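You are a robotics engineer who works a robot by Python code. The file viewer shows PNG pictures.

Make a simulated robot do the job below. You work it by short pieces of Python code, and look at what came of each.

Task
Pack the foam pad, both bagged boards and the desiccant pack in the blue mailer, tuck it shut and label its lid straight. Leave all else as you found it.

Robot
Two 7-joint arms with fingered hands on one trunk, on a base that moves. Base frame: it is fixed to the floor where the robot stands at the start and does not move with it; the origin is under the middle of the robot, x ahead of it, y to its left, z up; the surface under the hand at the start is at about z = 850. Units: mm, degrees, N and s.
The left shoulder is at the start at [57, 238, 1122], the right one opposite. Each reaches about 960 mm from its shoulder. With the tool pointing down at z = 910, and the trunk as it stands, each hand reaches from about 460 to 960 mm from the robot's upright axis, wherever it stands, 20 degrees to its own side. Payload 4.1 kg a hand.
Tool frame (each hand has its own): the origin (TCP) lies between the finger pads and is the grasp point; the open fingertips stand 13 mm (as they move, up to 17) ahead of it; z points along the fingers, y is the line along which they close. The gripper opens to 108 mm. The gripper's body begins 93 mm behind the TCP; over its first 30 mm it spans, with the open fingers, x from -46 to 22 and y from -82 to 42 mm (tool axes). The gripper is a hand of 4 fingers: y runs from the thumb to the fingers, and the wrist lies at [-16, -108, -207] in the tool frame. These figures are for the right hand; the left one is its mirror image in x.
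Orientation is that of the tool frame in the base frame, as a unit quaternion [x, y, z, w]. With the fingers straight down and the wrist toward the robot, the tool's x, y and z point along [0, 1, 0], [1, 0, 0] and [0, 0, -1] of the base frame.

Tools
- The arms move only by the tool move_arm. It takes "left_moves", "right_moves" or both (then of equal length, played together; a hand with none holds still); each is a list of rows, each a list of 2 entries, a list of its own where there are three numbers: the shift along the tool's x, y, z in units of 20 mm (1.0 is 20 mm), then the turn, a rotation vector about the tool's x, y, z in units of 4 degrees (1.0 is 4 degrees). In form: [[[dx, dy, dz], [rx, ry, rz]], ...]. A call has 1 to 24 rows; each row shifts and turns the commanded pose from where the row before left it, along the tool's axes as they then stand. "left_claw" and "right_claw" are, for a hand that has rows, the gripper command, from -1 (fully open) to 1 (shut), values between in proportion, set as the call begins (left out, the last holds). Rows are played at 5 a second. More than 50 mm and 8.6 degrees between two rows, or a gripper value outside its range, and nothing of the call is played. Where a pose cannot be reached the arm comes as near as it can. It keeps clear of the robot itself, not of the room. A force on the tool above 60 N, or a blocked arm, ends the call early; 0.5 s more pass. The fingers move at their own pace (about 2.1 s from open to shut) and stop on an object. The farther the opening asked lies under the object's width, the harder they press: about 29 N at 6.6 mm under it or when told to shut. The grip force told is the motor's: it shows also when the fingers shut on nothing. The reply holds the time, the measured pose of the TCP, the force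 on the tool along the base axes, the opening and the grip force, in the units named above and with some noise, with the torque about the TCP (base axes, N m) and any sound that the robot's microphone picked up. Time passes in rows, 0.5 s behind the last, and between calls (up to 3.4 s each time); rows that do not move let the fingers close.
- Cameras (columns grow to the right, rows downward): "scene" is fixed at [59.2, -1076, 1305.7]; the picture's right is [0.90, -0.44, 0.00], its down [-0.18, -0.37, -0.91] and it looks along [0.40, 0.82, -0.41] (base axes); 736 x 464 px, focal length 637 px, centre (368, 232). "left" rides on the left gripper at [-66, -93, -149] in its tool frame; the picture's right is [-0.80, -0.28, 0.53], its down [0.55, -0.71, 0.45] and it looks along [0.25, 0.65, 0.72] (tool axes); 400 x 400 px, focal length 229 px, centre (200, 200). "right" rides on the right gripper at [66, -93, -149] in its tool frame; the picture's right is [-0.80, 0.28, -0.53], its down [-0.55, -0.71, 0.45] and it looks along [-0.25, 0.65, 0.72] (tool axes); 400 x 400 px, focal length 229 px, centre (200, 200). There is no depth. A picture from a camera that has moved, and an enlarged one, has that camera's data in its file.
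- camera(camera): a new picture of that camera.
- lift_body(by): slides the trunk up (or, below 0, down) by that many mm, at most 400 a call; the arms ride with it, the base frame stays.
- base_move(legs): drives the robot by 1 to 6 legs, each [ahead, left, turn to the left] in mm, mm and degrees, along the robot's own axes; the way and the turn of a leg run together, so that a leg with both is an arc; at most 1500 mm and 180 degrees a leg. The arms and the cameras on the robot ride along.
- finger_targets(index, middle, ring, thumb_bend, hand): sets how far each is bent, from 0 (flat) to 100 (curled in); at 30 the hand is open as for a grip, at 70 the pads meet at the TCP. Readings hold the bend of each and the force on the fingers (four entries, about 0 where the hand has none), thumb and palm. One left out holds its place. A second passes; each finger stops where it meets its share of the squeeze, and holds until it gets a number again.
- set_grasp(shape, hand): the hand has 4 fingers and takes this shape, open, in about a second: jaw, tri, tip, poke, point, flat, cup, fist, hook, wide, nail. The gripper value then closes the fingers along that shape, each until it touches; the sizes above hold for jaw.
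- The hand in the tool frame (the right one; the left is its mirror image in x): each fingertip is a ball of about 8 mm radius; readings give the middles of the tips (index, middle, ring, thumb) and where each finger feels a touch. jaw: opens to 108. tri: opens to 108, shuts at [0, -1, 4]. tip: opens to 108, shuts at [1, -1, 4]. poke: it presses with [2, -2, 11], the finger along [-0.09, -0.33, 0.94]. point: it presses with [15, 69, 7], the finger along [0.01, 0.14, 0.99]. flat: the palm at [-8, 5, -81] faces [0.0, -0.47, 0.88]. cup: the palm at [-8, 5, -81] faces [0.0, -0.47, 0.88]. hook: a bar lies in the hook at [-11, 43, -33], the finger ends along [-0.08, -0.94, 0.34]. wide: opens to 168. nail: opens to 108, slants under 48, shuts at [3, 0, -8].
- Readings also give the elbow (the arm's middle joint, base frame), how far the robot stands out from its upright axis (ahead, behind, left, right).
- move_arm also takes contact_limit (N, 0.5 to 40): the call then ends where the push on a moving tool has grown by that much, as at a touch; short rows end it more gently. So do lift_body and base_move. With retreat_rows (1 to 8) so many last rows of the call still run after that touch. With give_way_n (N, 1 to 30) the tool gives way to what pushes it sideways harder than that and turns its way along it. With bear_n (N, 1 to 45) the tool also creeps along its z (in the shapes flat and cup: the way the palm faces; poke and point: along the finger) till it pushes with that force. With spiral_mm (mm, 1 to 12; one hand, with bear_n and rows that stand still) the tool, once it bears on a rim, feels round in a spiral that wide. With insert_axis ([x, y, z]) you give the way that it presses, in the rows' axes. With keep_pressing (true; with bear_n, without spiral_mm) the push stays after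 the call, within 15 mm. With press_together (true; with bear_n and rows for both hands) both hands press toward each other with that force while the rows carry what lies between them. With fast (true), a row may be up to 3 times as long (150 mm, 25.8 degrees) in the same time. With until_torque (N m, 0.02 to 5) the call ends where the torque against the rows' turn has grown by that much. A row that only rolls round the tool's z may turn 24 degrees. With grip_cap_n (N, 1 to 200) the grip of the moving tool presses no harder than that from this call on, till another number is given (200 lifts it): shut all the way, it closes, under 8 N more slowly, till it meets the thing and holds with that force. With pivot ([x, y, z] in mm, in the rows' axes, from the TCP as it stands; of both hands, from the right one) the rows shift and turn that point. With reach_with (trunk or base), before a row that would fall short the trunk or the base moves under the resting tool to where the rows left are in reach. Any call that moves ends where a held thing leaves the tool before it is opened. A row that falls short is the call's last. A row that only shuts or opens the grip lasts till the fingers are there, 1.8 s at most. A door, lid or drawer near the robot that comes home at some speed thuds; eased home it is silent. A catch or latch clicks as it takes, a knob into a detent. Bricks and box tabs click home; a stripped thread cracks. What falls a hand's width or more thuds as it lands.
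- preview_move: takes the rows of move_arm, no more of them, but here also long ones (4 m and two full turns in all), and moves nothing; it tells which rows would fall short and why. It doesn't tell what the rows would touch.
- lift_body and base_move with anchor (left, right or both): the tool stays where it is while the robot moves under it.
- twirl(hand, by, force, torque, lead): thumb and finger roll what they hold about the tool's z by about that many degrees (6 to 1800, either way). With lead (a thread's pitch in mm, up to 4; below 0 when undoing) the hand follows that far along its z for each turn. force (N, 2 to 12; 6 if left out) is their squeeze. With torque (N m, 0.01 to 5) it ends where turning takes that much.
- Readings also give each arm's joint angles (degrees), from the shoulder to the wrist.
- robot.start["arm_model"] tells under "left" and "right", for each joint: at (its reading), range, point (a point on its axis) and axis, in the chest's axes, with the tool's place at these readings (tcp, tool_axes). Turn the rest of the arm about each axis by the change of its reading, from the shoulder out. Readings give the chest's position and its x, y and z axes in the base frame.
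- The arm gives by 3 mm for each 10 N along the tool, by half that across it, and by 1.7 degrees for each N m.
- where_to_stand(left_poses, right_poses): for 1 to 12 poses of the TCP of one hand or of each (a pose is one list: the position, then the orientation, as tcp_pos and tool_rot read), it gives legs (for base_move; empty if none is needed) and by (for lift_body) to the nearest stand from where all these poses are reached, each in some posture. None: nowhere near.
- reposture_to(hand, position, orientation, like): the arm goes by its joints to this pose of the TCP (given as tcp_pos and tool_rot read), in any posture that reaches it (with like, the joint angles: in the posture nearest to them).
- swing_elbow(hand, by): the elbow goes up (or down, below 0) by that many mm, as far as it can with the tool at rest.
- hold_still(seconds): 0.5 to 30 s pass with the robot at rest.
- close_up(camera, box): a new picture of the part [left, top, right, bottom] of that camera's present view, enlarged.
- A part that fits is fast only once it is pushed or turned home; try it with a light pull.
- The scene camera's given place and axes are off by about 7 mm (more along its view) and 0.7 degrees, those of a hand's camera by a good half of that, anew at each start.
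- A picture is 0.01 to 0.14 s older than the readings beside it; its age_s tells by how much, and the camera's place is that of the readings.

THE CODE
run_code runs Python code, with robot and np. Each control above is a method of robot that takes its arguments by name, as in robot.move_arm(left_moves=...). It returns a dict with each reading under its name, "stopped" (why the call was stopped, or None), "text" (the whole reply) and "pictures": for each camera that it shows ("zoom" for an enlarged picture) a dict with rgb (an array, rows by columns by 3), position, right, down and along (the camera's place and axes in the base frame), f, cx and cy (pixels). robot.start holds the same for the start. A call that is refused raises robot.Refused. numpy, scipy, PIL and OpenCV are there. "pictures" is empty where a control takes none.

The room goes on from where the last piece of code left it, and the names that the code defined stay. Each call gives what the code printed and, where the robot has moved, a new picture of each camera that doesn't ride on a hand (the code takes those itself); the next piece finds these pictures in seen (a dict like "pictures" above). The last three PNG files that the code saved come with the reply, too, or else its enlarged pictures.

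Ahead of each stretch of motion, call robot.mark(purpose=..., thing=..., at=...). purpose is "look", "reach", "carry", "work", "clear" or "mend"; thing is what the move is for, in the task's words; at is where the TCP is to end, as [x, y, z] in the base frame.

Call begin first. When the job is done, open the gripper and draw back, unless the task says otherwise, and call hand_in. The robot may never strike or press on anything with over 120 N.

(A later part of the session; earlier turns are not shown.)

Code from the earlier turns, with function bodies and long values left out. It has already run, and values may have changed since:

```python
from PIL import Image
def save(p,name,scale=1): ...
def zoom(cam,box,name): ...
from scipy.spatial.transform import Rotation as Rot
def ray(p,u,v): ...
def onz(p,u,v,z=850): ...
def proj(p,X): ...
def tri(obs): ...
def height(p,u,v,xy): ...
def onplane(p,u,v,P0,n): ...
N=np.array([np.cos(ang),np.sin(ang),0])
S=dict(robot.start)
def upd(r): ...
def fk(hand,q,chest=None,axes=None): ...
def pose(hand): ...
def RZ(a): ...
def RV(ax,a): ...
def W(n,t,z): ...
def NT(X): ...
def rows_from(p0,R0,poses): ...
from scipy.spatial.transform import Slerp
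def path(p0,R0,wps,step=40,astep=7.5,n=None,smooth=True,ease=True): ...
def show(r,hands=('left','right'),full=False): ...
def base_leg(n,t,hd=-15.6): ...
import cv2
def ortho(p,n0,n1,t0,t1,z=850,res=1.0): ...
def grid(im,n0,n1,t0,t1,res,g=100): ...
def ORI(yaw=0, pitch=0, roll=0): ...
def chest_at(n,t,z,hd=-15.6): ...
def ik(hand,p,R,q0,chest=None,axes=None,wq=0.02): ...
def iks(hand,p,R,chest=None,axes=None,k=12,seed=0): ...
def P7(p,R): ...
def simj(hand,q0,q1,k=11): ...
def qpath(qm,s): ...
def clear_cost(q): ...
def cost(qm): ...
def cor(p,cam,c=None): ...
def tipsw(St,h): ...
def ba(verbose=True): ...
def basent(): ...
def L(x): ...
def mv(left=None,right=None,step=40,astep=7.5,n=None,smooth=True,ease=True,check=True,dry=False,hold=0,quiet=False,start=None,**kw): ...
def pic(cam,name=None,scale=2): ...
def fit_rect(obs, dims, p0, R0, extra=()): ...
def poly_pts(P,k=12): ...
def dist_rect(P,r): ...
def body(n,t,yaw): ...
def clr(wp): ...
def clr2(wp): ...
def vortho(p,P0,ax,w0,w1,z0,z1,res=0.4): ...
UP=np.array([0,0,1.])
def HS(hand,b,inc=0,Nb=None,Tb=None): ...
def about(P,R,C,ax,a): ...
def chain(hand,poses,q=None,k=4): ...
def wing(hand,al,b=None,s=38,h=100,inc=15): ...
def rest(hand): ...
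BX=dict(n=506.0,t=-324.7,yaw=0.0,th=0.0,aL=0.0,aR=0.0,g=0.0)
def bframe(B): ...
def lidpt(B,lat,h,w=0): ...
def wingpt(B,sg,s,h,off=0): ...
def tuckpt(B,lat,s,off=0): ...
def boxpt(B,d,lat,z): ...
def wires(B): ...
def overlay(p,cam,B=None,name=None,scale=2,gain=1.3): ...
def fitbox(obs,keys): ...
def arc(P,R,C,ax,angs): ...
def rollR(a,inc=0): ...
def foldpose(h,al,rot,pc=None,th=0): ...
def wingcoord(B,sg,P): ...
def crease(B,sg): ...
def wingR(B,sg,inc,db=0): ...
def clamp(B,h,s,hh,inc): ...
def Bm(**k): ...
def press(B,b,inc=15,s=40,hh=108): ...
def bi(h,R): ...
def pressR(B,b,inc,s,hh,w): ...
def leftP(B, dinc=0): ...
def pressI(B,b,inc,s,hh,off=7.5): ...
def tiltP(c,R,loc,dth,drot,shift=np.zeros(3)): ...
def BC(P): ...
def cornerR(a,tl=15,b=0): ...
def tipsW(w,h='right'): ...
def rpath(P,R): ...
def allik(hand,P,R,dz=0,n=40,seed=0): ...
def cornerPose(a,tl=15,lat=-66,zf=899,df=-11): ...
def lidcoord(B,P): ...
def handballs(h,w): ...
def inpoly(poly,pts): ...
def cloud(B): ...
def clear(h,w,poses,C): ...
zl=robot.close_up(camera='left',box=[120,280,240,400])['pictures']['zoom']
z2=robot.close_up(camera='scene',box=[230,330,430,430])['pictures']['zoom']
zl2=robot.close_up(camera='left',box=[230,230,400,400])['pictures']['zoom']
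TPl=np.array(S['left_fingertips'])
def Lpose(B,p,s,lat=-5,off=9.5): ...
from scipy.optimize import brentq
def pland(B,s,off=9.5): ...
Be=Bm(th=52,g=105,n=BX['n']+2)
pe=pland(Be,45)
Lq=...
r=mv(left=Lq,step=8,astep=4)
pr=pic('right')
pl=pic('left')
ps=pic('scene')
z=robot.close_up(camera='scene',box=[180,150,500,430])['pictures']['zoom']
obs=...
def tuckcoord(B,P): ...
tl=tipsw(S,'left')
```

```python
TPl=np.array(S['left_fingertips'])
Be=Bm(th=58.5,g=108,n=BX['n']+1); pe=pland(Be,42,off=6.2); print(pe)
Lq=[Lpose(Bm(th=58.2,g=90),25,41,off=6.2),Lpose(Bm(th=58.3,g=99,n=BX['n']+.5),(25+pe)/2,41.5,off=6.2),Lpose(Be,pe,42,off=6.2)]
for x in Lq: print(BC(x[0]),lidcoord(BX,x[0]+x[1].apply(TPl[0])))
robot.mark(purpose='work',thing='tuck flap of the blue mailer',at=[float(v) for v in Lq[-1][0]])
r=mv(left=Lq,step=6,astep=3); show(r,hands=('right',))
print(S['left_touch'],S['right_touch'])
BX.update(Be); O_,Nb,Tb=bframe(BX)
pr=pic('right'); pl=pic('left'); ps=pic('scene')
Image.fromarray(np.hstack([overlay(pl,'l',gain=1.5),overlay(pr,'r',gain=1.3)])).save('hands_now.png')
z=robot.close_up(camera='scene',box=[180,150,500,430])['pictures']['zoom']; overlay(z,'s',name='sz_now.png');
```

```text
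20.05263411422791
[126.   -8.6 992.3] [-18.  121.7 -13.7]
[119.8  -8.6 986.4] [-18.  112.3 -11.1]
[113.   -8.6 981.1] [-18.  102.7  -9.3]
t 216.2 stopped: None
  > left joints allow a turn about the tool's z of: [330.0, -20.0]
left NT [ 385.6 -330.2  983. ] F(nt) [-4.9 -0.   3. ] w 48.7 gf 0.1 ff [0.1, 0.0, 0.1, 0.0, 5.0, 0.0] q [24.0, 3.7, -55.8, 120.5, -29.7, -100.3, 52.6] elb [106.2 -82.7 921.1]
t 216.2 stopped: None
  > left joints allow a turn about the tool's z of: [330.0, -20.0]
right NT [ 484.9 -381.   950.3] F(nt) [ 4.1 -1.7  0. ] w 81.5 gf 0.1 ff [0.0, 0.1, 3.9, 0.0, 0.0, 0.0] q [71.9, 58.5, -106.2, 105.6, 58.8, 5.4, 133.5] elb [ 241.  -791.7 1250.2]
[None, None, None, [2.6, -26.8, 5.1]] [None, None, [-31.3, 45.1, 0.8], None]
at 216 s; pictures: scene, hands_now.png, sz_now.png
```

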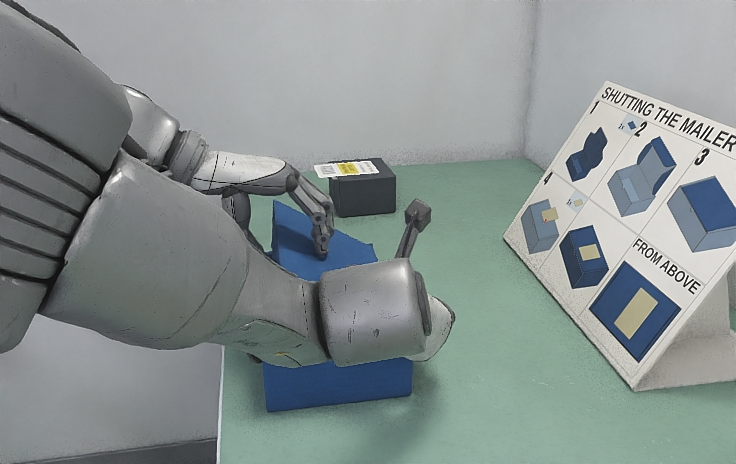

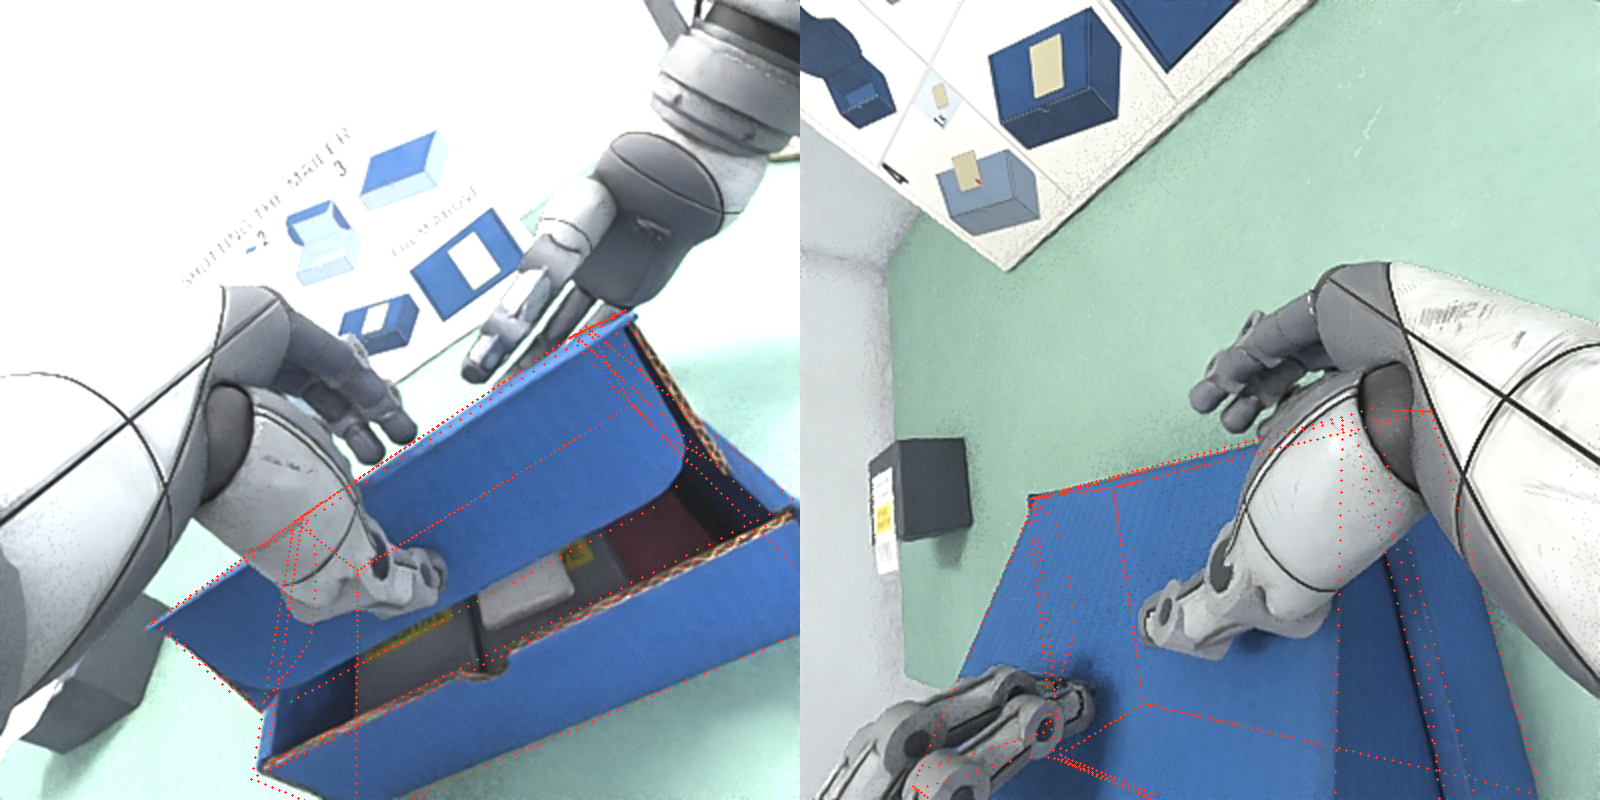

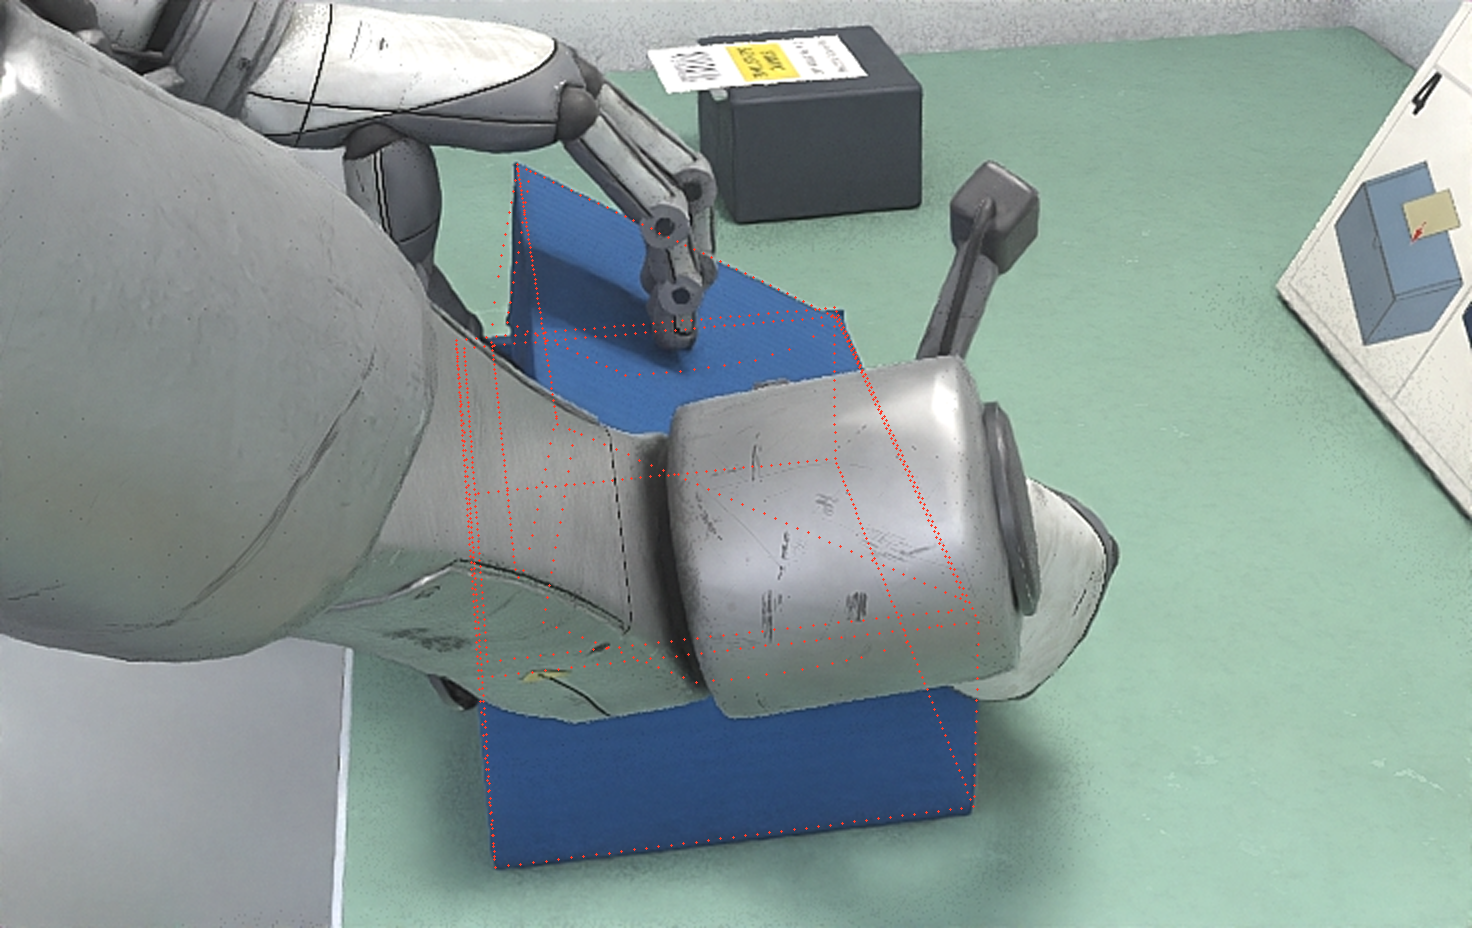

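```python
obs=[(pl,'l',636/2,313/2,lambda B:lidpt(B,-112.5,152,-1)),
     (pl,'l',146/2,627/2,lambda B:lidpt(B,112.5,152,-1)),
     (pl,'l',260/2,767/2,lambda B:boxpt(B,158.5,124,925)),
     (pl,'l',792/2,509/2,lambda B:boxpt(B,158.5,-124,925)),
     (pr,'r',229/2,495/2,lambda B:boxpt(B,-1.5,124,925)),
     (z,'s',516/2,163/2,lambda B:lidpt(B,112.5,152,-1)),
     (z,'s',843/2,311/2,lambda B:boxpt(B,-1.5,124,925)),
     (z,'s',497/2,869/2,lambda B:boxpt(B,159.5,-124,851)),
     (z,'s',972/2,812/2,lambda B:boxpt(B,-1.5,-124,851)),
     (z,'s',507/2,325/2,lambda B:tuckpt(B,105,55,1.5)),
     (pl,'l',275/2,690/2,lambda B:tuckpt(B,88,67,1)),
     (pl,'l',664/2,492/2,lambda B:tuckpt(B,-88,67,1)),]
fitbox(obs,['n','t','yaw','th','g'])
O_,Nb,Tb=bframe(BX)
tl=tipsw(S,'left'); print(S['left_fingertips'],lidcoord(BX,tl[0]),tuckcoord(BX,tl[3]),'tip',BC(tuckpt(BX,0,67)))
Image.fromarray(np.hstack([overlay(pl,'l',gain=1.5),overlay(pr,'r',gain=1.3)])).save('hands_now.png')
pL,RL=pose('left')
for d in (0,4,8,10,12,14):
    P,R=about(pL,RL,O_,-Tb,d); B=Bm(th=BX['th']+d)
    hb,nm=handballs('left',48); X=P+R.apply(hb[:,:3]); k=[i for i,n_ in enumerate(nm) if n_=='thumb'][:7]
    print(round(B['th'],1),'tip',BC(tuckpt(B,0,67)),'thumb',[(tuple(BC(X[i])[[0,2]]),hb[i,3].round()) for i in k[::3]])
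```

```text
{'n': 500.0, 't': -325.0, 'yaw': -0.6, 'th': 59.5, 'aL': 89.0, 'aR': 89.0, 'g': 112.4} [-1.3  0.1  2.4 -1.  -3.6  1.3  5.  -1.4  0.3  0.1  2.3  2.3 -0.6 -0.4
 -1.   0.   0.9 -0.1 -0.  -8.9 12.8  0.1 -3.5  4.5]
[[-9.4, 31.3, 3.9], [9.5, 31.3, 3.7], [28.2, 32.0, -0.1], [2.8, -32.0, 3.5]] [-15.5 104.6 -12.9] [-3.8 35.9  7.2] tip [140.5  -0.  936.8]
59.5 tip [140.5  -0.  936.8] thumb [((np.float64(144.3), np.float64(968.7)), np.float64(8.0)), ((np.float64(160.8), np.float64(992.4)), np.float64(11.0)), ((np.float64(172.3), np.float64(1009.4)), np.float64(13.0))]
63.5 tip [140.9  -0.  927. ] thumb [((np.float64(146.9), np.float64(958.5)), np.float64(8.0)), ((np.float64(165.0), np.float64(981.0)), np.float64(11.0)), ((np.float64(177.7), np.float64(997.2)), np.float64(13.0))]
67.5 tip [140.6   0.  917.2] thumb [((np.float64(148.8), np.float64(948.2)), np.float64(8.0)), ((np.float64(168.4), np.float64(969.4)), np.float64(11.0)), ((np.float64(182.3), np.float64(984.6)), np.float64(13.0))]
69.5 tip [140.2  -0.  912.3] thumb [((np.float64(149.5), np.float64(943.0)), np.float64(8.0)), ((np.float64(169.9), np.float64(963.5)), np.float64(11.0)), ((np.float64(184.2), np.float64(978.2)), np.float64(13.0))]
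71.5 tip [139.6   0.  907.4] thumb [((np.float64(150.0), np.float64(937.8)), np.float64(8.0)), ((np.float64(171.1), np.float64(957.5)), np.float64(11.0)), ((np.float64(185.9), np.float64(971.8)), np.float64(13.0))]
73.5 tip [138.9   0.  902.5] thumb [((np.float64(150.3), np.float64(932.5)), np.float64(8.0)), ((np.float64(172.1), np.float64(951.5)), np.float64(11.0)), ((np.float64(187.4), np.float64(965.3)), np.float64(13.0))]
at 216 s; pictures: hands_now.png
```

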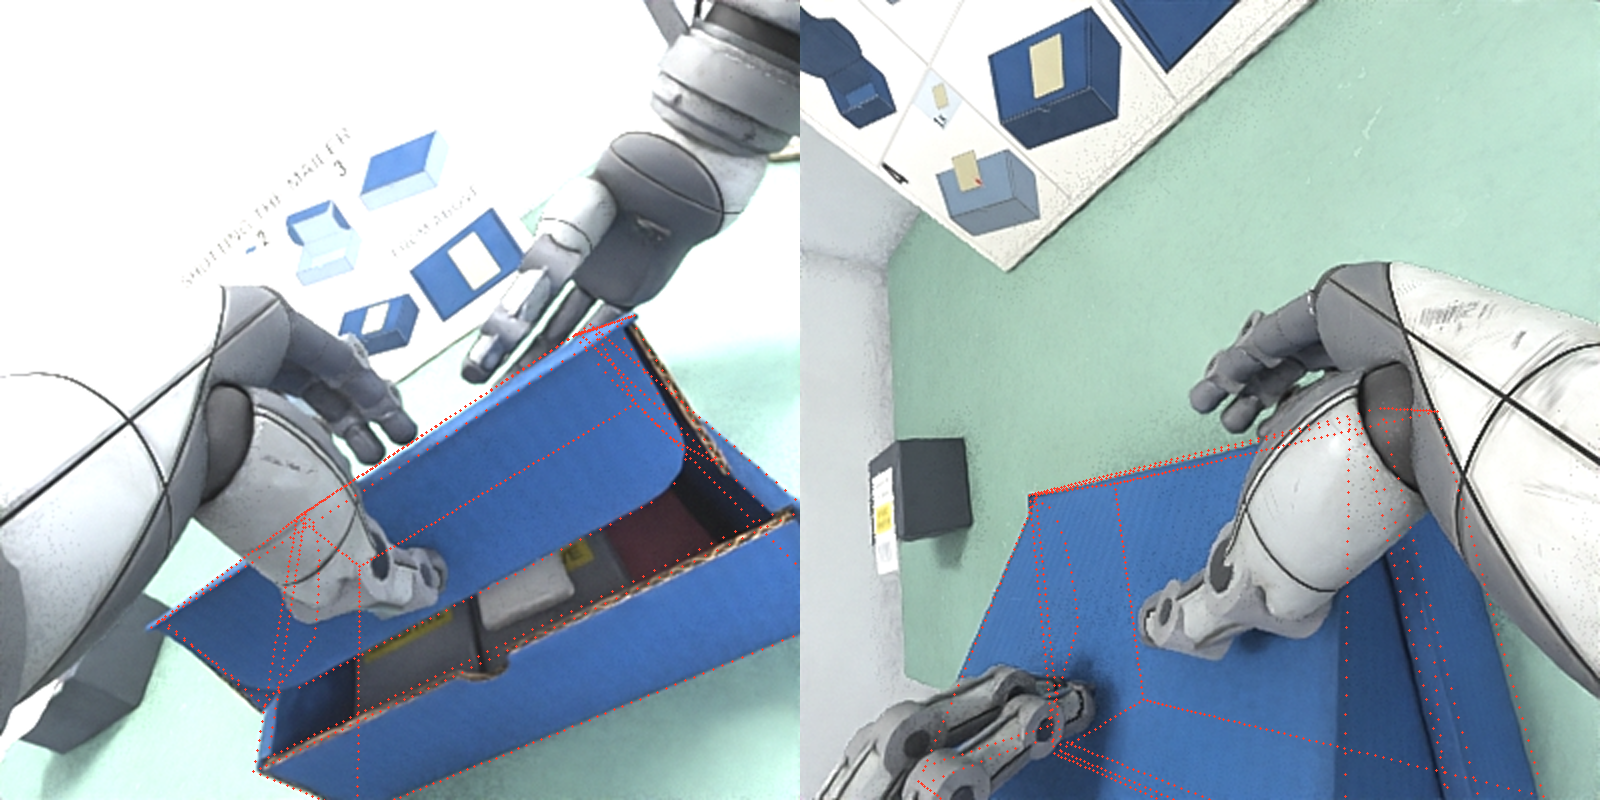

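```python
pL,RL=pose('left')
Lq=[]
for d,o in((4,1),(8,2.5),(12,4),(13.5,4.5)):
    P,R=about(pL,RL,O_,-Tb,d); Lq.append((P-Nb*o+UP*o*0.25,R))
P,R=Lq[-1]; print(BC(P+R.apply(S['left_fingertips'])))
robot.mark(purpose='work',thing='lid of the blue mailer',at=[float(v) for v in P])
r=mv(left=Lq,step=6,astep=3); show(r,hands=('right',))
print(S['left_touch'],S['right_touch'])
BX.update(th=71.5,g=106.); 
tl=tipsw(S,'left'); print(BC(tl),lidcoord(BX,tl[0]),tuckcoord(BX,tl[3]))
pr=pic('right'); pl=pic('left'); ps=pic('scene')
Image.fromarray(np.hstack([overlay(pl,'l',gain=1.5),overlay(pr,'r',gain=1.3)])).save('hands_now.png')
```

```text
[[100.7 -15.5 970. ]
 [101.1   3.4 970.3]
 [102.9  22.1 973.9]
 [153.6  -3.8 935.1]]
t 218.1 stopped: None
  > left joints allow a turn about the tool's z of: [310.0, -30.0]
left NT [ 371.2 -331.4  955.3] F(nt) [-1.7  2.   2. ] w 47.8 gf 0.0 ff [0.9, 1.8, 0.1, 0.0, 3.1, 0.1] q [18.3, 10.0, -65.1, 117.1, -46.1, -87.9, 64.6] elb [ 70.  -36.  908.7]
t 218.1 stopped: None
  > left joints allow a turn about the tool's z of: [310.0, -30.0]
right NT [ 484.6 -380.9  949.8] F(nt) [3.3 0.1 0.2] w 81.5 gf 0.2 ff [0.0, 0.1, 2.5, 0.0, 0.1, 0.0] q [72.0, 58.6, -106.3, 105.7, 58.9, 5.4, 133.6] elb [ 240.3 -791.9 1250.9]
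[[-9.2, 27.7, 7.6], [9.3, 28.4, 9.6], None, [3.4, -27.3, 7.3]] [None, None, [-31.3, 42.8, 2.0], None]
[[ 99.9 -16.3 969.6]
 [ 99.7   1.6 968.7]
 [102.7  20.9 973.3]
 [154.6  -6.  934.8]] [-16.3 108.6  -9.7] [-6.  39.9  8.7]
at 218 s; pictures: scene, hands_now.png
```

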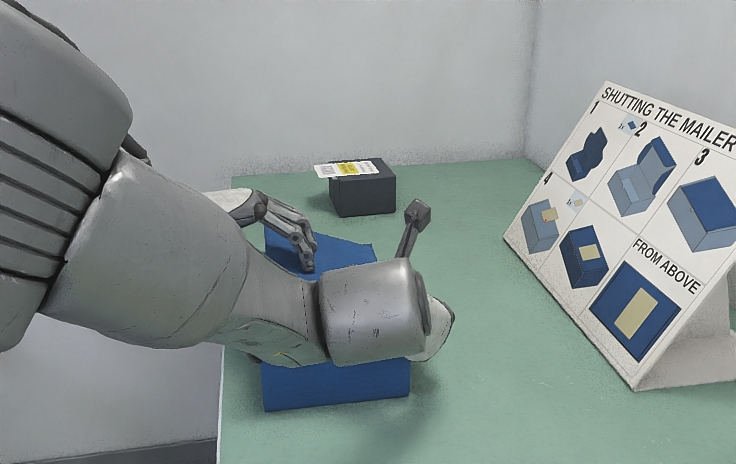

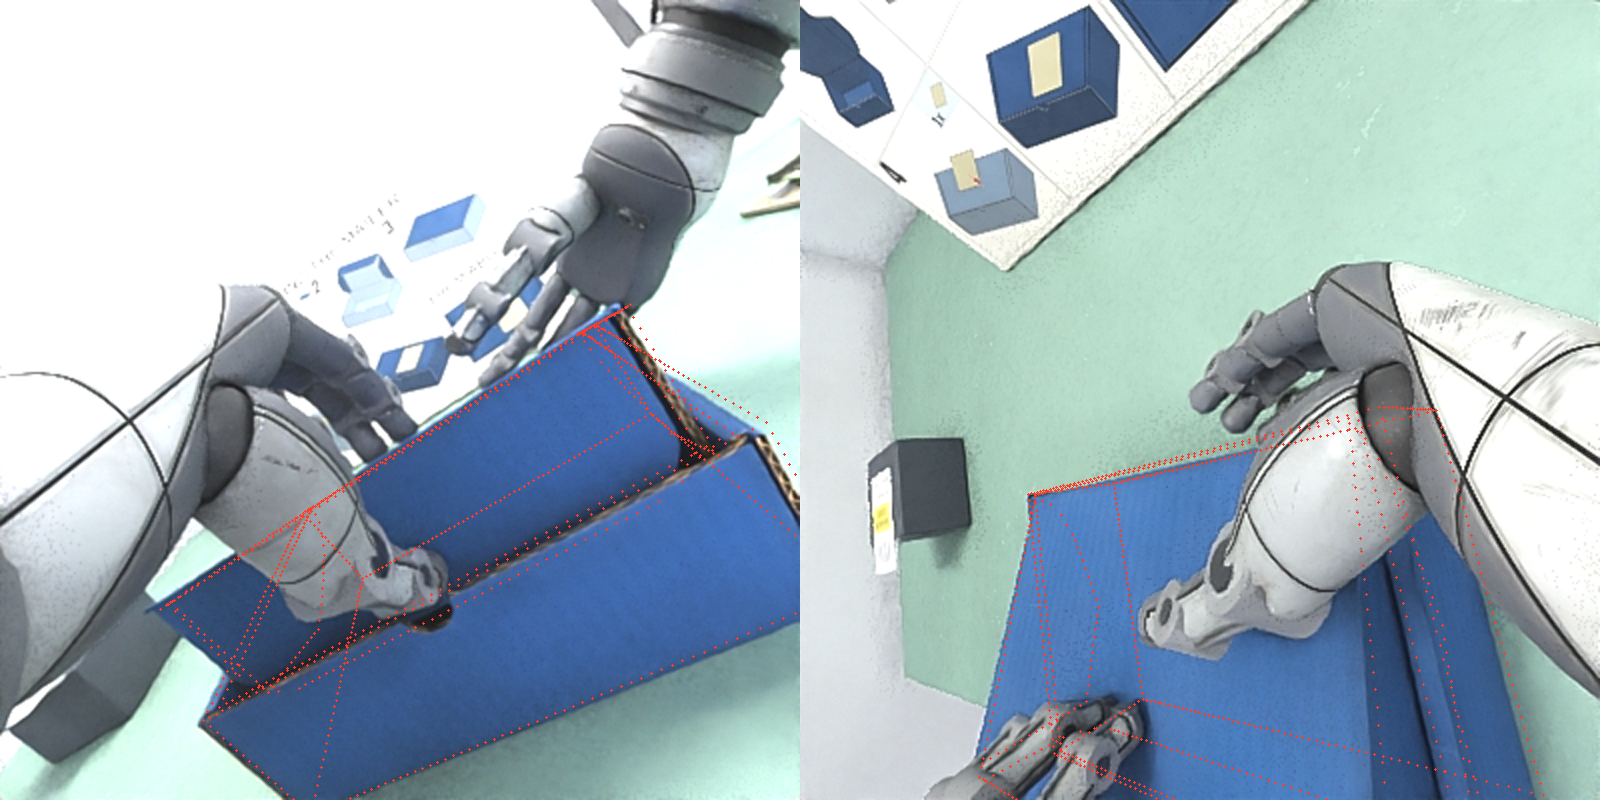

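```python
BX.update(t=-322.8,n=499.5,yaw=-0.7); O_,Nb,Tb=bframe(BX)
TPl=np.array(S['left_fingertips'])
def Fpose(th,h,p,lat=1.5,off=9.7):
    R=RZ(BX['yaw'])*ORI(0,p); return lidpt(Bm(th=th),lat,h,-off)-R.apply(TPl[1]),R
Lq=[Fpose(72.5,109,27),Fpose(74,111,20),Fpose(78,115,15),Fpose(83,120,13),Fpose(87,123,12)]
for P,R in Lq: print(BC(P+R.apply(TPl))[[1,3]].tolist())
robot.mark(purpose='work',thing='lid of the blue mailer',at=[float(v) for v in Lq[-1][0]])
r=mv(left=Lq,step=6,astep=3); show(r,hands=('right',))
BX.update(th=87.,g=91.)
tl=tipsw(S,'left'); print(BC(tl),lidcoord(BX,tl[0]))
pr=pic('right'); pl=pic('left'); ps=pic('scene')
Image.fromarray(np.hstack([overlay(pl,'l',gain=1.5),overlay(pr,'r',gain=1.3)])).save('hands_now.png')
```

```text
[[101.0, 1.5, 968.0], [159.8, -5.2, 941.0]]
[[104.0, 1.5, 965.9], [165.6, -5.2, 946.3]]
[[110.5, 1.5, 959.4], [173.5, -5.2, 945.2]]
[[117.9, 1.5, 950.3], [181.5, -5.2, 938.3]]
[[122.3, 1.5, 942.1], [186.1, -5.2, 931.2]]
t 220.6 stopped: None
  > left joints allow a turn about the tool's z of: [340.0, -20.0]
left NT [ 345.3 -327.7  940.4] F(nt) [1.  0.7 2.5] w 48.0 gf 0.0 ff [0.0, 2.7, 0.0, 0.0, 0.0, 0.1] q [18.7, 3.7, -57.3, 122.6, -26.6, -102.6, 52.4] elb [ 75.  -76.5 907.1]
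t 220.6 stopped: None
  > left joints allow a turn about the tool's z of: [340.0, -20.0]
right NT [ 484.2 -380.5  950. ] F(nt) [0.1 0.  0.4] w 81.6 gf 0.1 ff [0.0, 0.0, 0.1, 0.0, 0.1, 0.0] q [72.1, 58.5, -106.5, 105.8, 59.0, 5.5, 133.8] elb [ 243.7 -792.2 1249.4]
[[123.1 -15.9 942.8]
 [122.8   2.6 943.2]
 [122.8  21.2 947.3]
 [184.8  -3.4 930.8]] [-15.9 123.8 -10.4]
at 221 s; pictures: scene, hands_now.png
```

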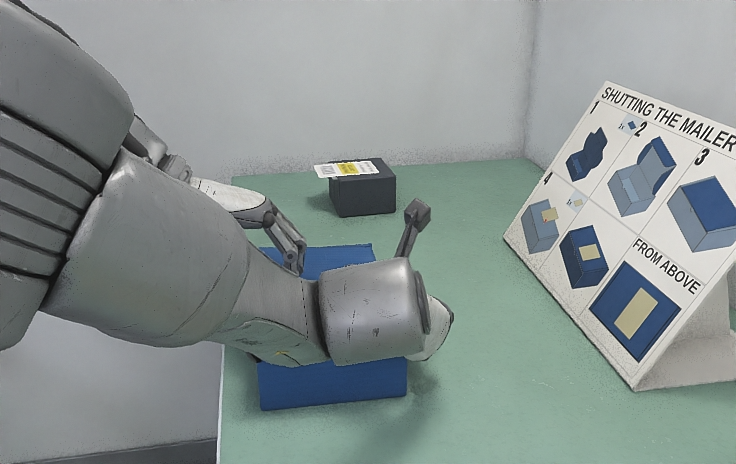

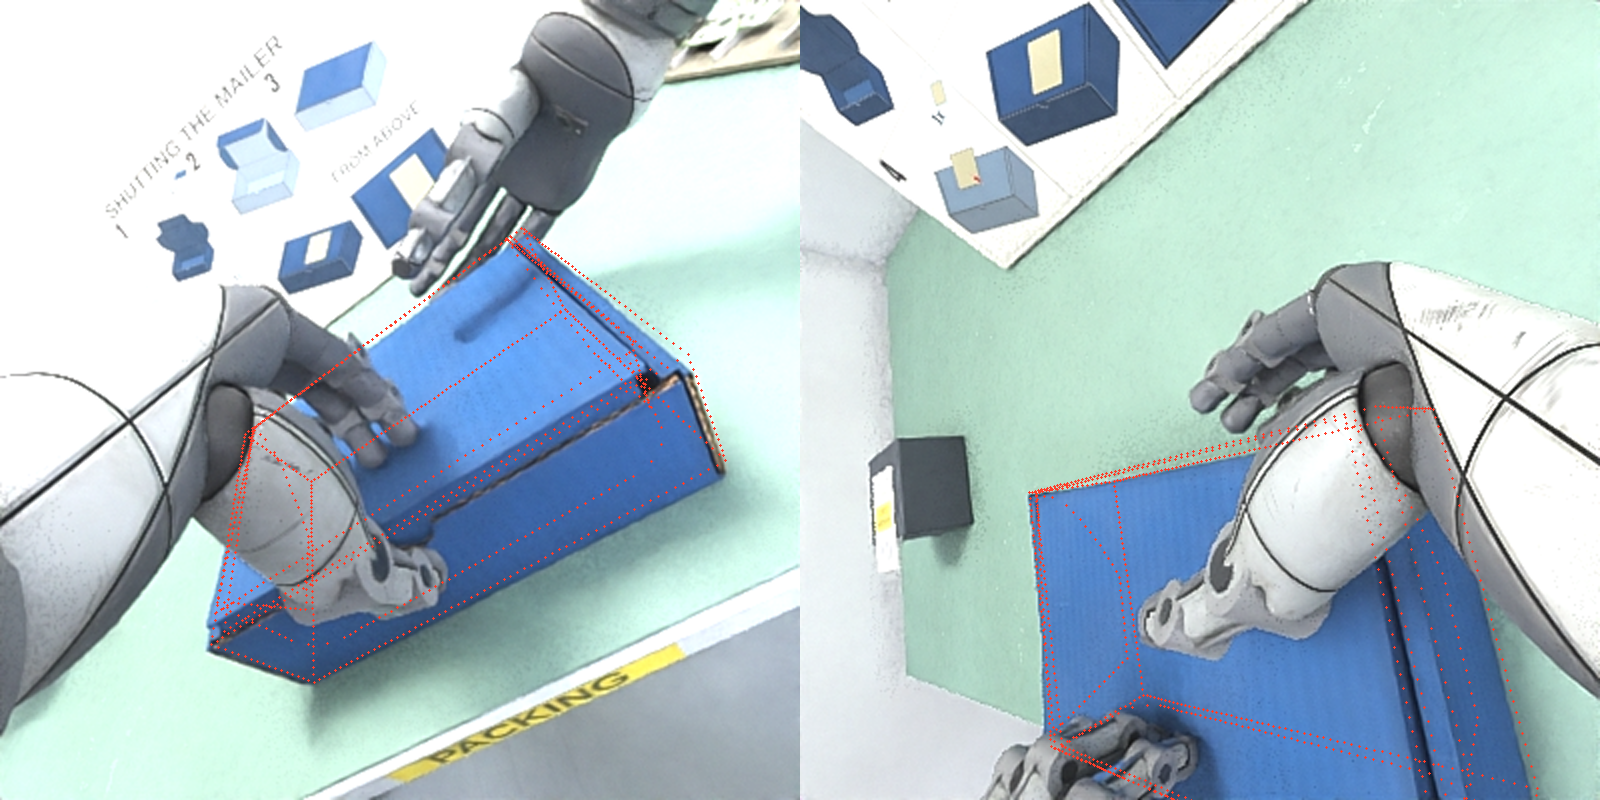

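```python
pL,RL=pose('left')
robot.mark(purpose='work',thing='lid of the blue mailer',at=[float(v) for v in pL-UP*10])
r=mv(left=[(pL-UP*13,RL)],n=6,ease=False,contact_limit=6)
tl=tipsw(S,'left'); print(BC(tl),S['left_touch'])
BX.update(th=90.5,g=88.)
pr=pic('right'); pl=pic('left'); ps=pic('scene')
zl=robot.close_up(camera='left',box=[190,90,380,280])['pictures']['zoom']
f=lambda p,g=1.4: cv2.resize(np.clip(p['rgb']*g,0,255).astype(np.uint8),None,fx=2,fy=2,interpolation=cv2.INTER_CUBIC)
Image.fromarray(np.hstack([f(pl),f(zl)])).save('hands_now.png')
```

```text
t 222.2 stopped: None
  > left joints allow a turn about the tool's z of: [340.0, -20.0]
left NT [ 344.9 -328.   927.8] F(nt) [-1.3 -0.5  5.8] w 48.2 gf 0.1 ff [0.0, 5.1, 0.0, 0.1, 0.0, 0.0] q [18.1, 4.8, -58.2, 121.8, -26.7, -100.9, 54.0] elb [ 67.8 -68.6 906.3]
[[123.4 -16.1 930.3]
 [123.2   2.4 930.7]
 [123.2  21.  934.7]
 [185.1  -3.8 918.1]] [None, [12.1, 30.1, 13.7], None, None]
at 222 s; pictures: scene, hands_now.png
```

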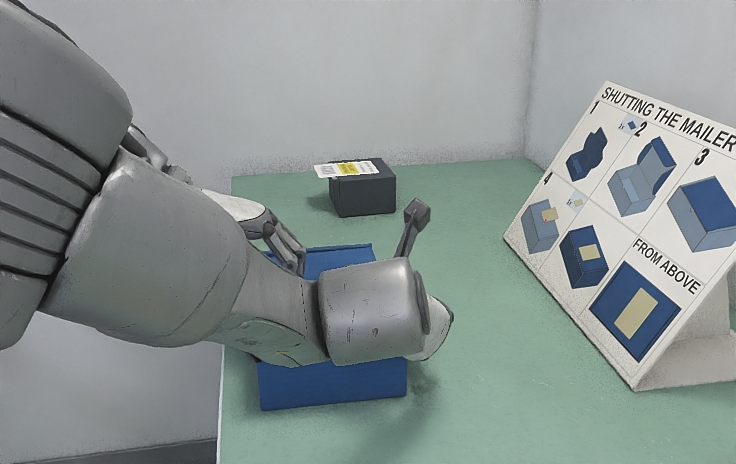

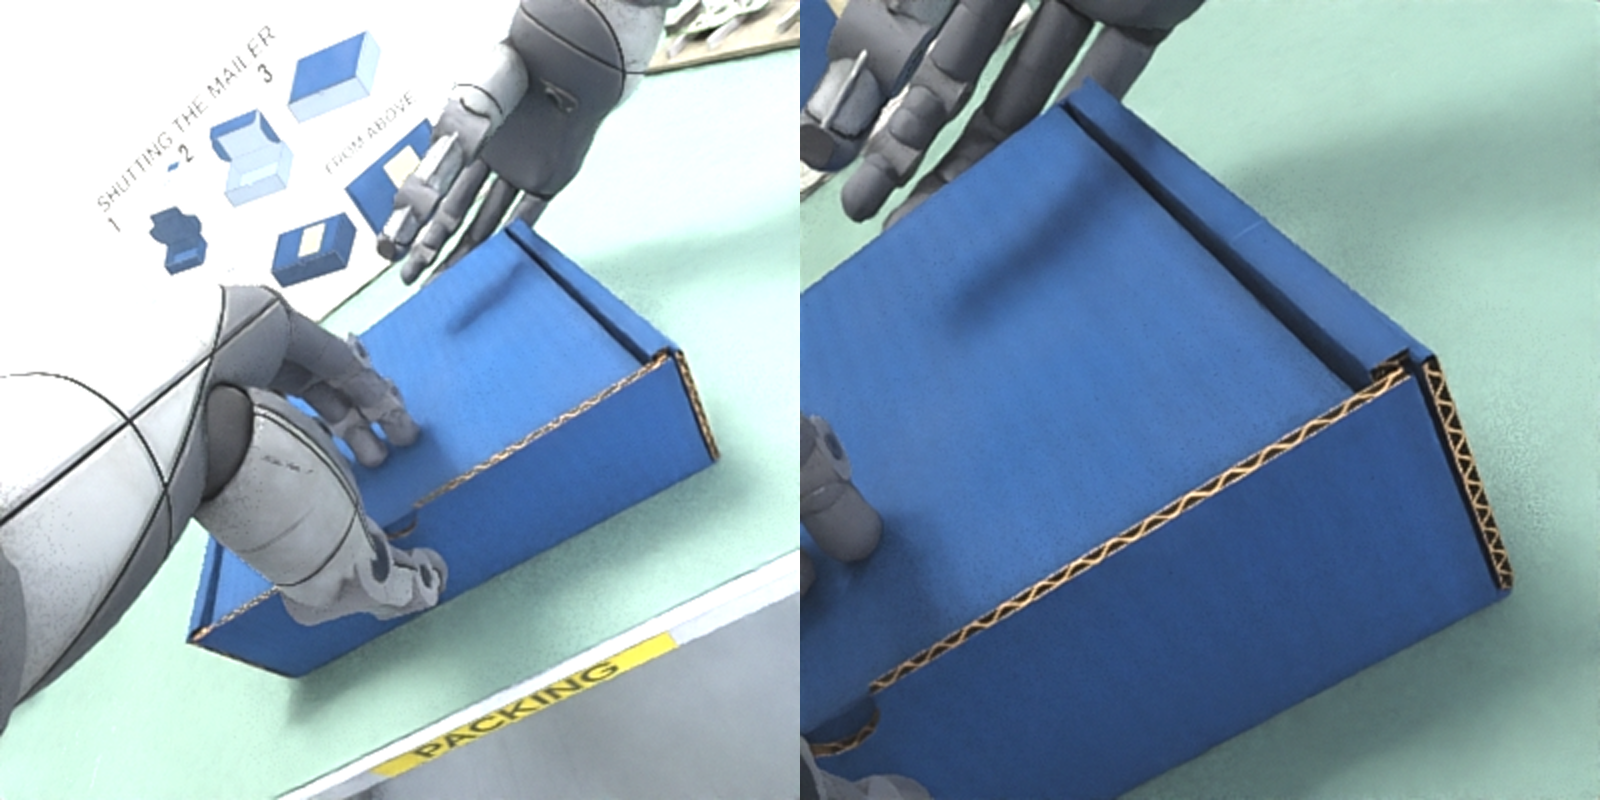

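```python
BX.update(th=92.5,yaw=-1.2,n=497.5); O_,Nb,Tb=bframe(BX)
pR,RR=pose('right'); pL,RL=pose('left')
Rs=ORI(55,15); Ps=boxpt(BX,20,-135,1010)
sl=Slerp([0,1],Rot.concatenate([RR,Rs])); print(np.degrees((RR.inv()*Rs).magnitude()))
Rp=[(pR-Tb*25+Nb*6+UP*25,sl(0.05)),(pR-Tb*55+Nb*4+UP*52,sl(0.4)),(Ps,Rs)]
C=cloud(BX); pp=path(pR,RR,Rp,step=25,astep=7); clear('right',70,pp,C)
mv(right=Rp,dry=True,step=25,astep=7)
chain('right',[(str(i),*x) for i,x in enumerate(Rp)]+[('press',boxpt(BX,30,0,936),Rs),('wipe',boxpt(BX,125,0,936),Rs)])
Rl=ORI(2,65); Pl=W(474,139,924)
chain('left',[('up',pL+UP*50,RL),('mid',W(370,-100,1000),ORI(0,40)),('pre',Pl-N*45,Rl),('pick',Pl,Rl),('lift',Pl+UP*70-N*20,Rl),('place',boxpt(BX,108,0,968),ORI(-1,65))])
hb,nm=handballs('left',30); X=Pl+Rl.apply(hb[:,:3]); X=np.array([NT(x) for x in X])
d=np.hypot(np.maximum(290-X[:,0],0),X[:,2]-851)-hb[:,3]
for n_ in set(nm): print(n_,min(d[i] for i in range(len(nm)) if nm[i]==n_).round())
```

```text
111.25348932021451
0 [  9.5 -69.9 962.1] clr -2 ring z4 wall table 50
1 [  6.4 -84.1 976.2] clr 3 ring z4 lid table 68
2 [  5.6 -91.7 983.6] clr 11 ring z4 lid table 79
3 [  5.6 -98.  989.7] clr 20 ring z4 lid table 87
4 [   6.1 -103.1  994.7] clr 28 ring z4 lid table 95
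5 [   6.9 -107.4  998.4] clr 35 ring z4 lid table 102
6 [   7.9 -111.  1001.1] clr 42 ring z4 lid table 108
7 [   8.8 -114.2 1002.7] clr 48 ring z4 lid table 114
8 [   9.8 -117.3 1004.1] clr 53 ring z4 lid table 119
9 [  10.7 -120.3 1005.3] clr 58 ring z4 lid table 124
10 [  11.7 -123.2 1006.4] clr 63 ring z4 lid table 129
11 [  12.8 -125.9 1007.4] clr 68 ring z4 lid table 135
12 [  13.9 -128.3 1008.2] clr 71 thumb z3 side table 139
13 [  15.1 -130.5 1008.9] clr 72 thumb z3 side table 138
14 [  16.3 -132.3 1009.4] clr 74 thumb z3 side table 138
15 [  17.7 -133.7 1009.8] clr 75 thumb z3 side table 137
16 [  19.2 -134.7 1010. ] clr 77 thumb z3 side table 137
17 [  20. -135. 1010.] clr 77 thumb z3 side table 137
18 rows every row is in reach
right fingertips at the last pose, as now bent (base frame): [[365.0, -532.0, 1019.0], [377.0, -546.0, 1020.0], [388.0, -561.0, 1024.0], [302.0, -601.0, 997.0]]
r 0 [  81   61 -116  106   56   12  136] 0.0 elb [ 246. -792. 1295.] wr [ 441. -610. 1079.]
r 1 [  88   65 -121  106   38   11  118] 0.0 elb [ 234. -800. 1338.] wr [ 448. -620. 1141.]
r 2 [  84   71 -112  113    3   -2   85] 0.0 elb [ 205. -829. 1335.] wr [ 397. -596. 1182.]
r press [  77   51 -106  109    0  -19   88] 0.0 elb [ 280. -746. 1253.] wr [ 390. -461. 1108.]
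r wipe [  73   54 -107  125   -6  -33   90] 0.0 elb [ 263. -768. 1240.] wr [ 295. -459. 1108.]
l up [  23    1  -56  125  -25 -109   50] 0.0 elb [ 99. -96. 916.] wr [ 195. -309. 1156.]
l mid [  0  38 -41 139 -36 -66  62] 0.0 elb [-40. 150. 950.] wr [ 154.  -84. 1089.]
l pre [ -9   7  20  96 -49  23  61] 0.0 elb [-97. -11. 887.] wr [195. 147. 913.]
l pick [ -3   8  20  91 -49  22  59] 0.0 elb [-55.  -5. 886.] wr [240. 147. 913.]
l lift [ -8  17  14 103 -51   9  71] 0.0 elb [-89.  54. 901.] wr [220. 147. 983.]
l place [  -8    1  -42  125  104   38 -121] 0.0 elb [-96. -79. 882.] wr [ 156. -300.  957.]
index 84.0
middle 84.0
palm 18.0
ring 84.0
thumb 42.0
cam 30.0
at 222 s; pictures: scene
```

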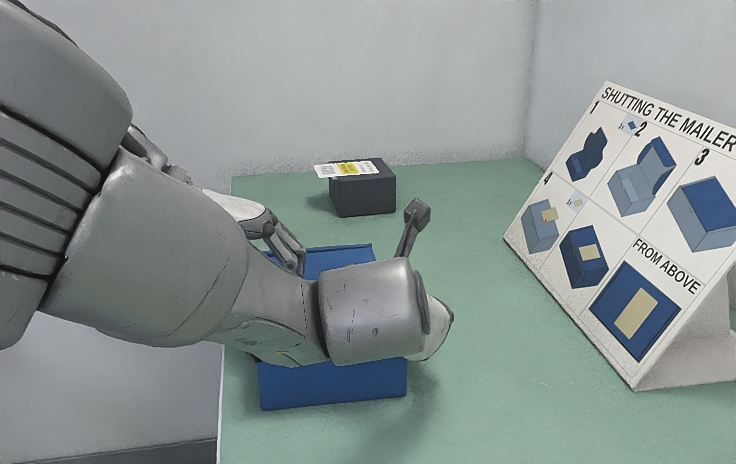

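```python
Rp=[(pR-Tb*14+Nb*10+UP*12,sl(0.02)),(pR-Tb*38+Nb*12+UP*38,sl(0.15)),(pR-Tb*60+Nb*4+UP*56,sl(0.5)),(Ps,Rs)]
pp=path(pR,RR,Rp,step=22,astep=7.5); clear('right',80,pp[:5],C)
m=len(pp); lp=[(pL+UP*min(28,3.5*(i+1)),RL) for i in range(m)]
robot.mark(purpose='clear',thing='lid of the blue mailer',at=[float(v) for v in Ps])
r=upd(robot.move_arm(left_moves=rows_from(pL,RL,lp),right_moves=rows_from(pR,RR,pp))); show(r)
pr=pic('right'); pl=pic('left'); ps=pic('scene')
Image.fromarray(np.hstack([f(pl,1.3),f(pr,1.3)])).save('hands_now.png')
z=robot.close_up(camera='scene',box=[210,200,450,430])['pictures']['zoom']; overlay(z,'s',B=Bm(th=90),name='sz_now.png');
```

```text
0 [  5.3 -66.7 957.4] clr 5 ring z4 wall table 43
1 [  0.8 -80.5 970.9] clr 13 ring z4 wall table 61
2 [  0.3 -92.9 984.9] clr 20 ring z4 lid table 78
3 [  1.  -99.7 991.6] clr 28 ring z4 lid table 87
4 [   2.3 -104.8  996.3] clr 35 ring z4 lid table 96
t 226.1 stopped: None
  > left joints allow a turn about the tool's z of: [330.0, -20.0]
  > right joints allow a turn about the tool's z of: [140.0, -360.0]
left NT [ 344.8 -327.7  953.3] F(nt) [ 0.2 -0.3  0.1] w 48.6 gf 0.1 ff [0.0, 0.0, 0.1, 0.0, 0.0, 0.1] q [20.3, 2.9, -56.5, 123.8, -25.7, -105.4, 51.3] elb [ 83.1 -84.6 911.7]
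right NT [ 475.5 -456.2 1012.3] F(nt) [-0.4 -0.3  0.8] w 81.6 gf 0.0 ff [0.1, 0.0, 0.0, 0.0, 0.0, 0.1] q [85.2, 70.4, -112.4, 113.7, 4.6, -3.5, 83.3] elb [ 203.6 -826.1 1339.9]
at 226 s; pictures: scene, hands_now.png, sz_now.png
```

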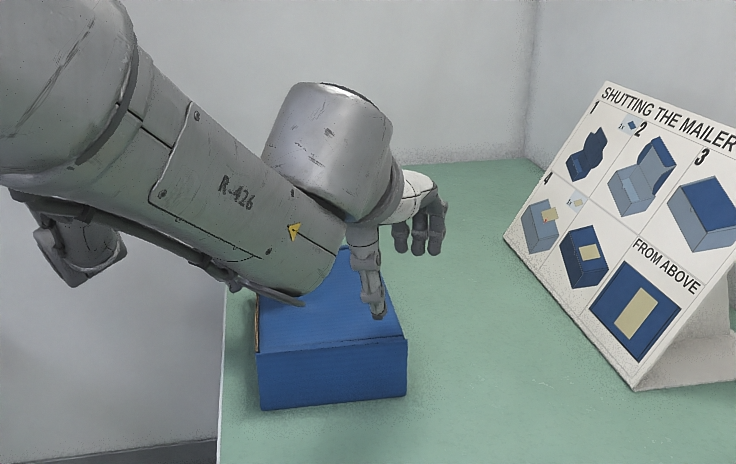

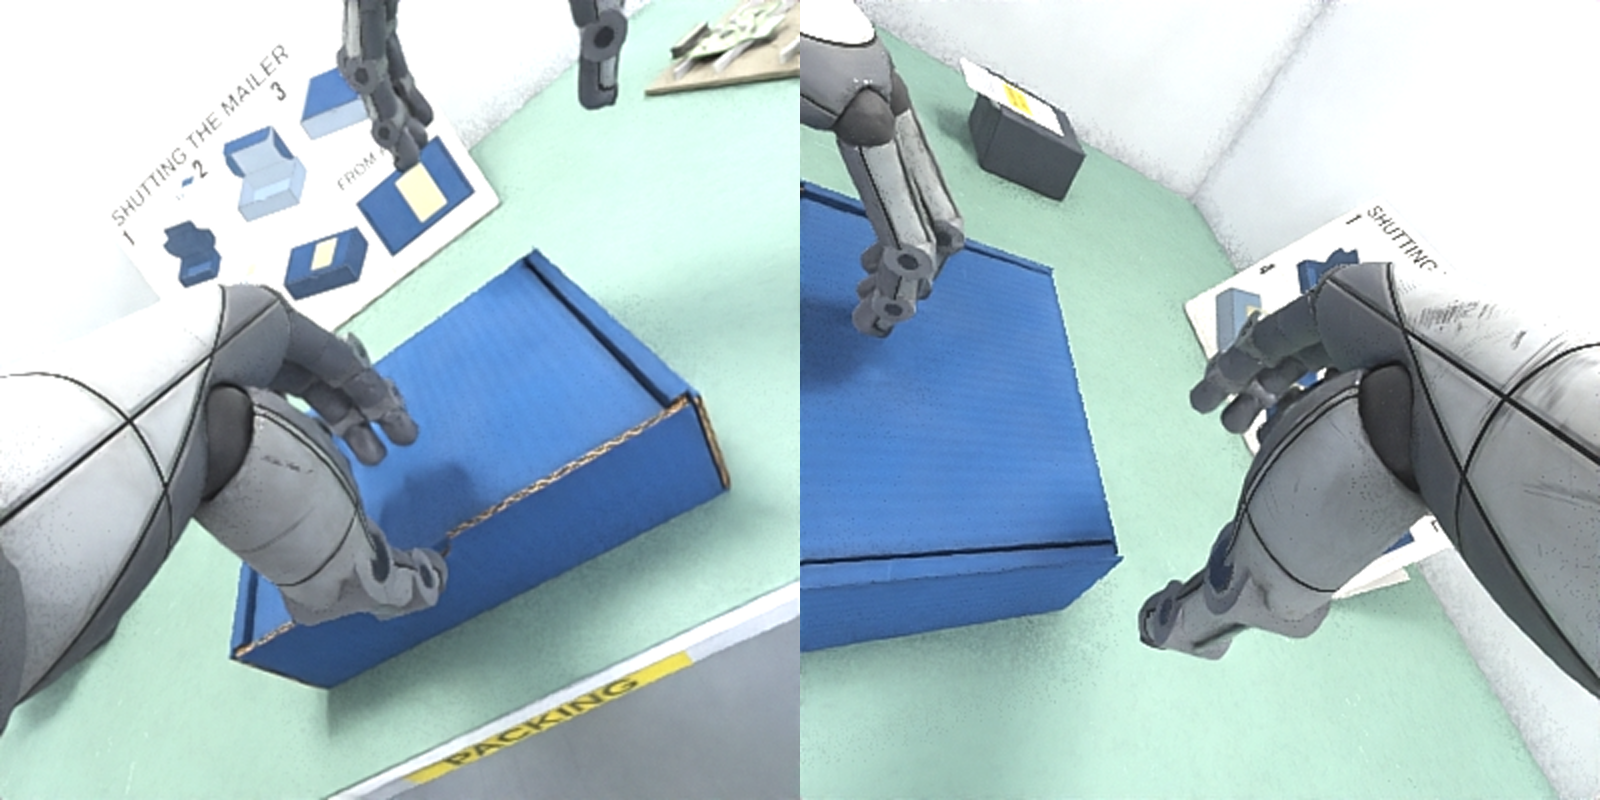

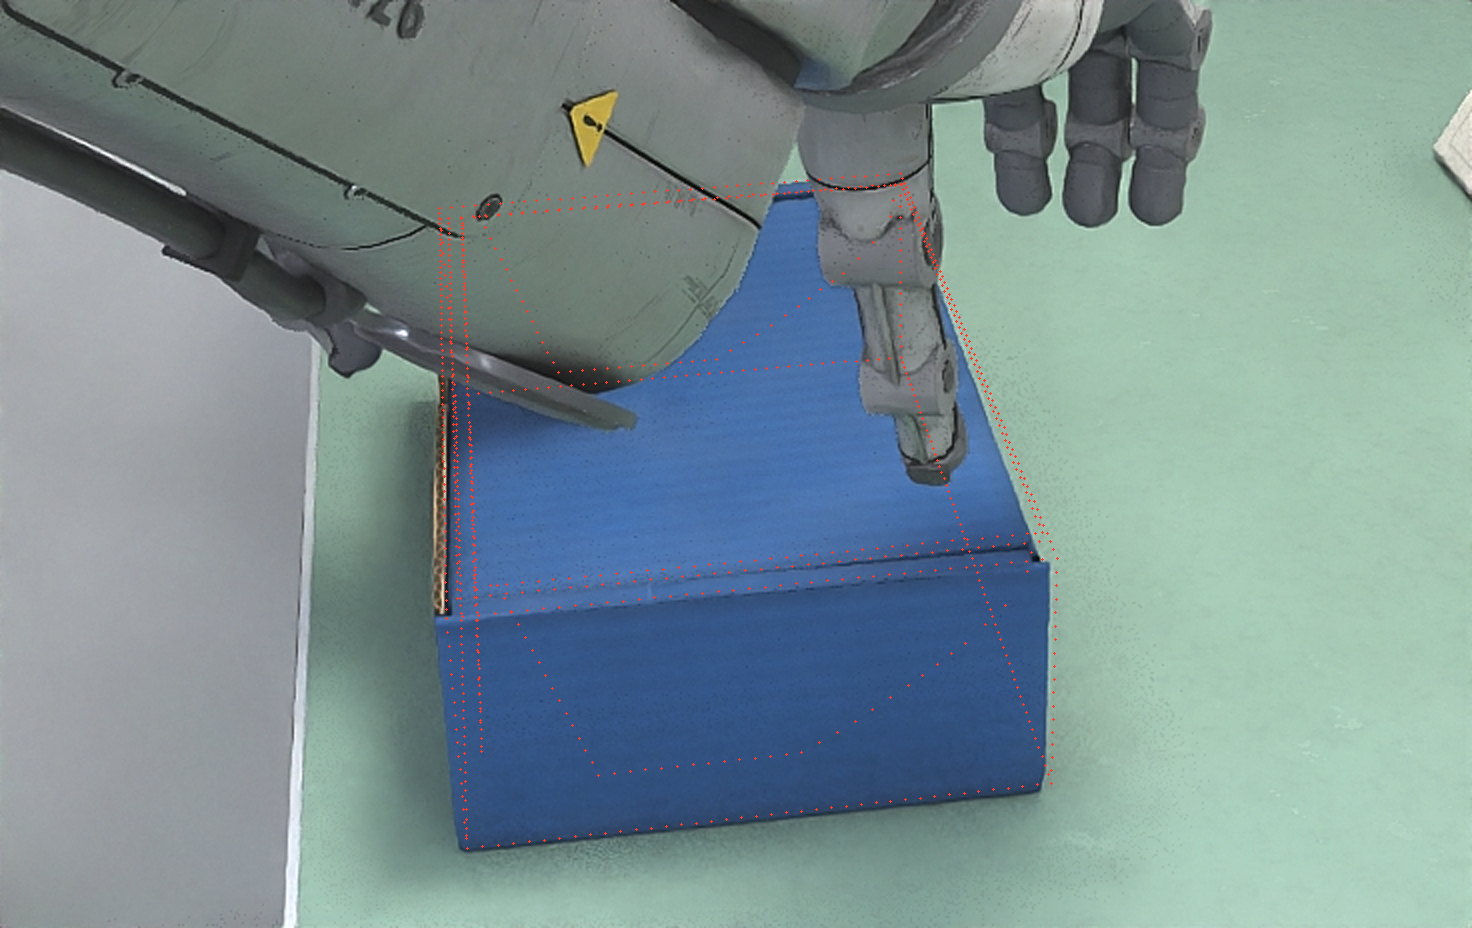

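```python
zc=robot.close_up(camera='scene',box=[500,170,700,370])['pictures']['zoom']; save(zc,'card.png',2)
zr=robot.close_up(camera='right',box=[65,15,160,110])['pictures']['zoom']
zl=robot.close_up(camera='left',box=[135,55,255,175])['pictures']['zoom']
Image.fromarray(np.hstack([f(zl,1.0),f(zr,1.0)])).save('hands_now.png')
```

```text
at 226 s; pictures: card.png, hands_now.png
```

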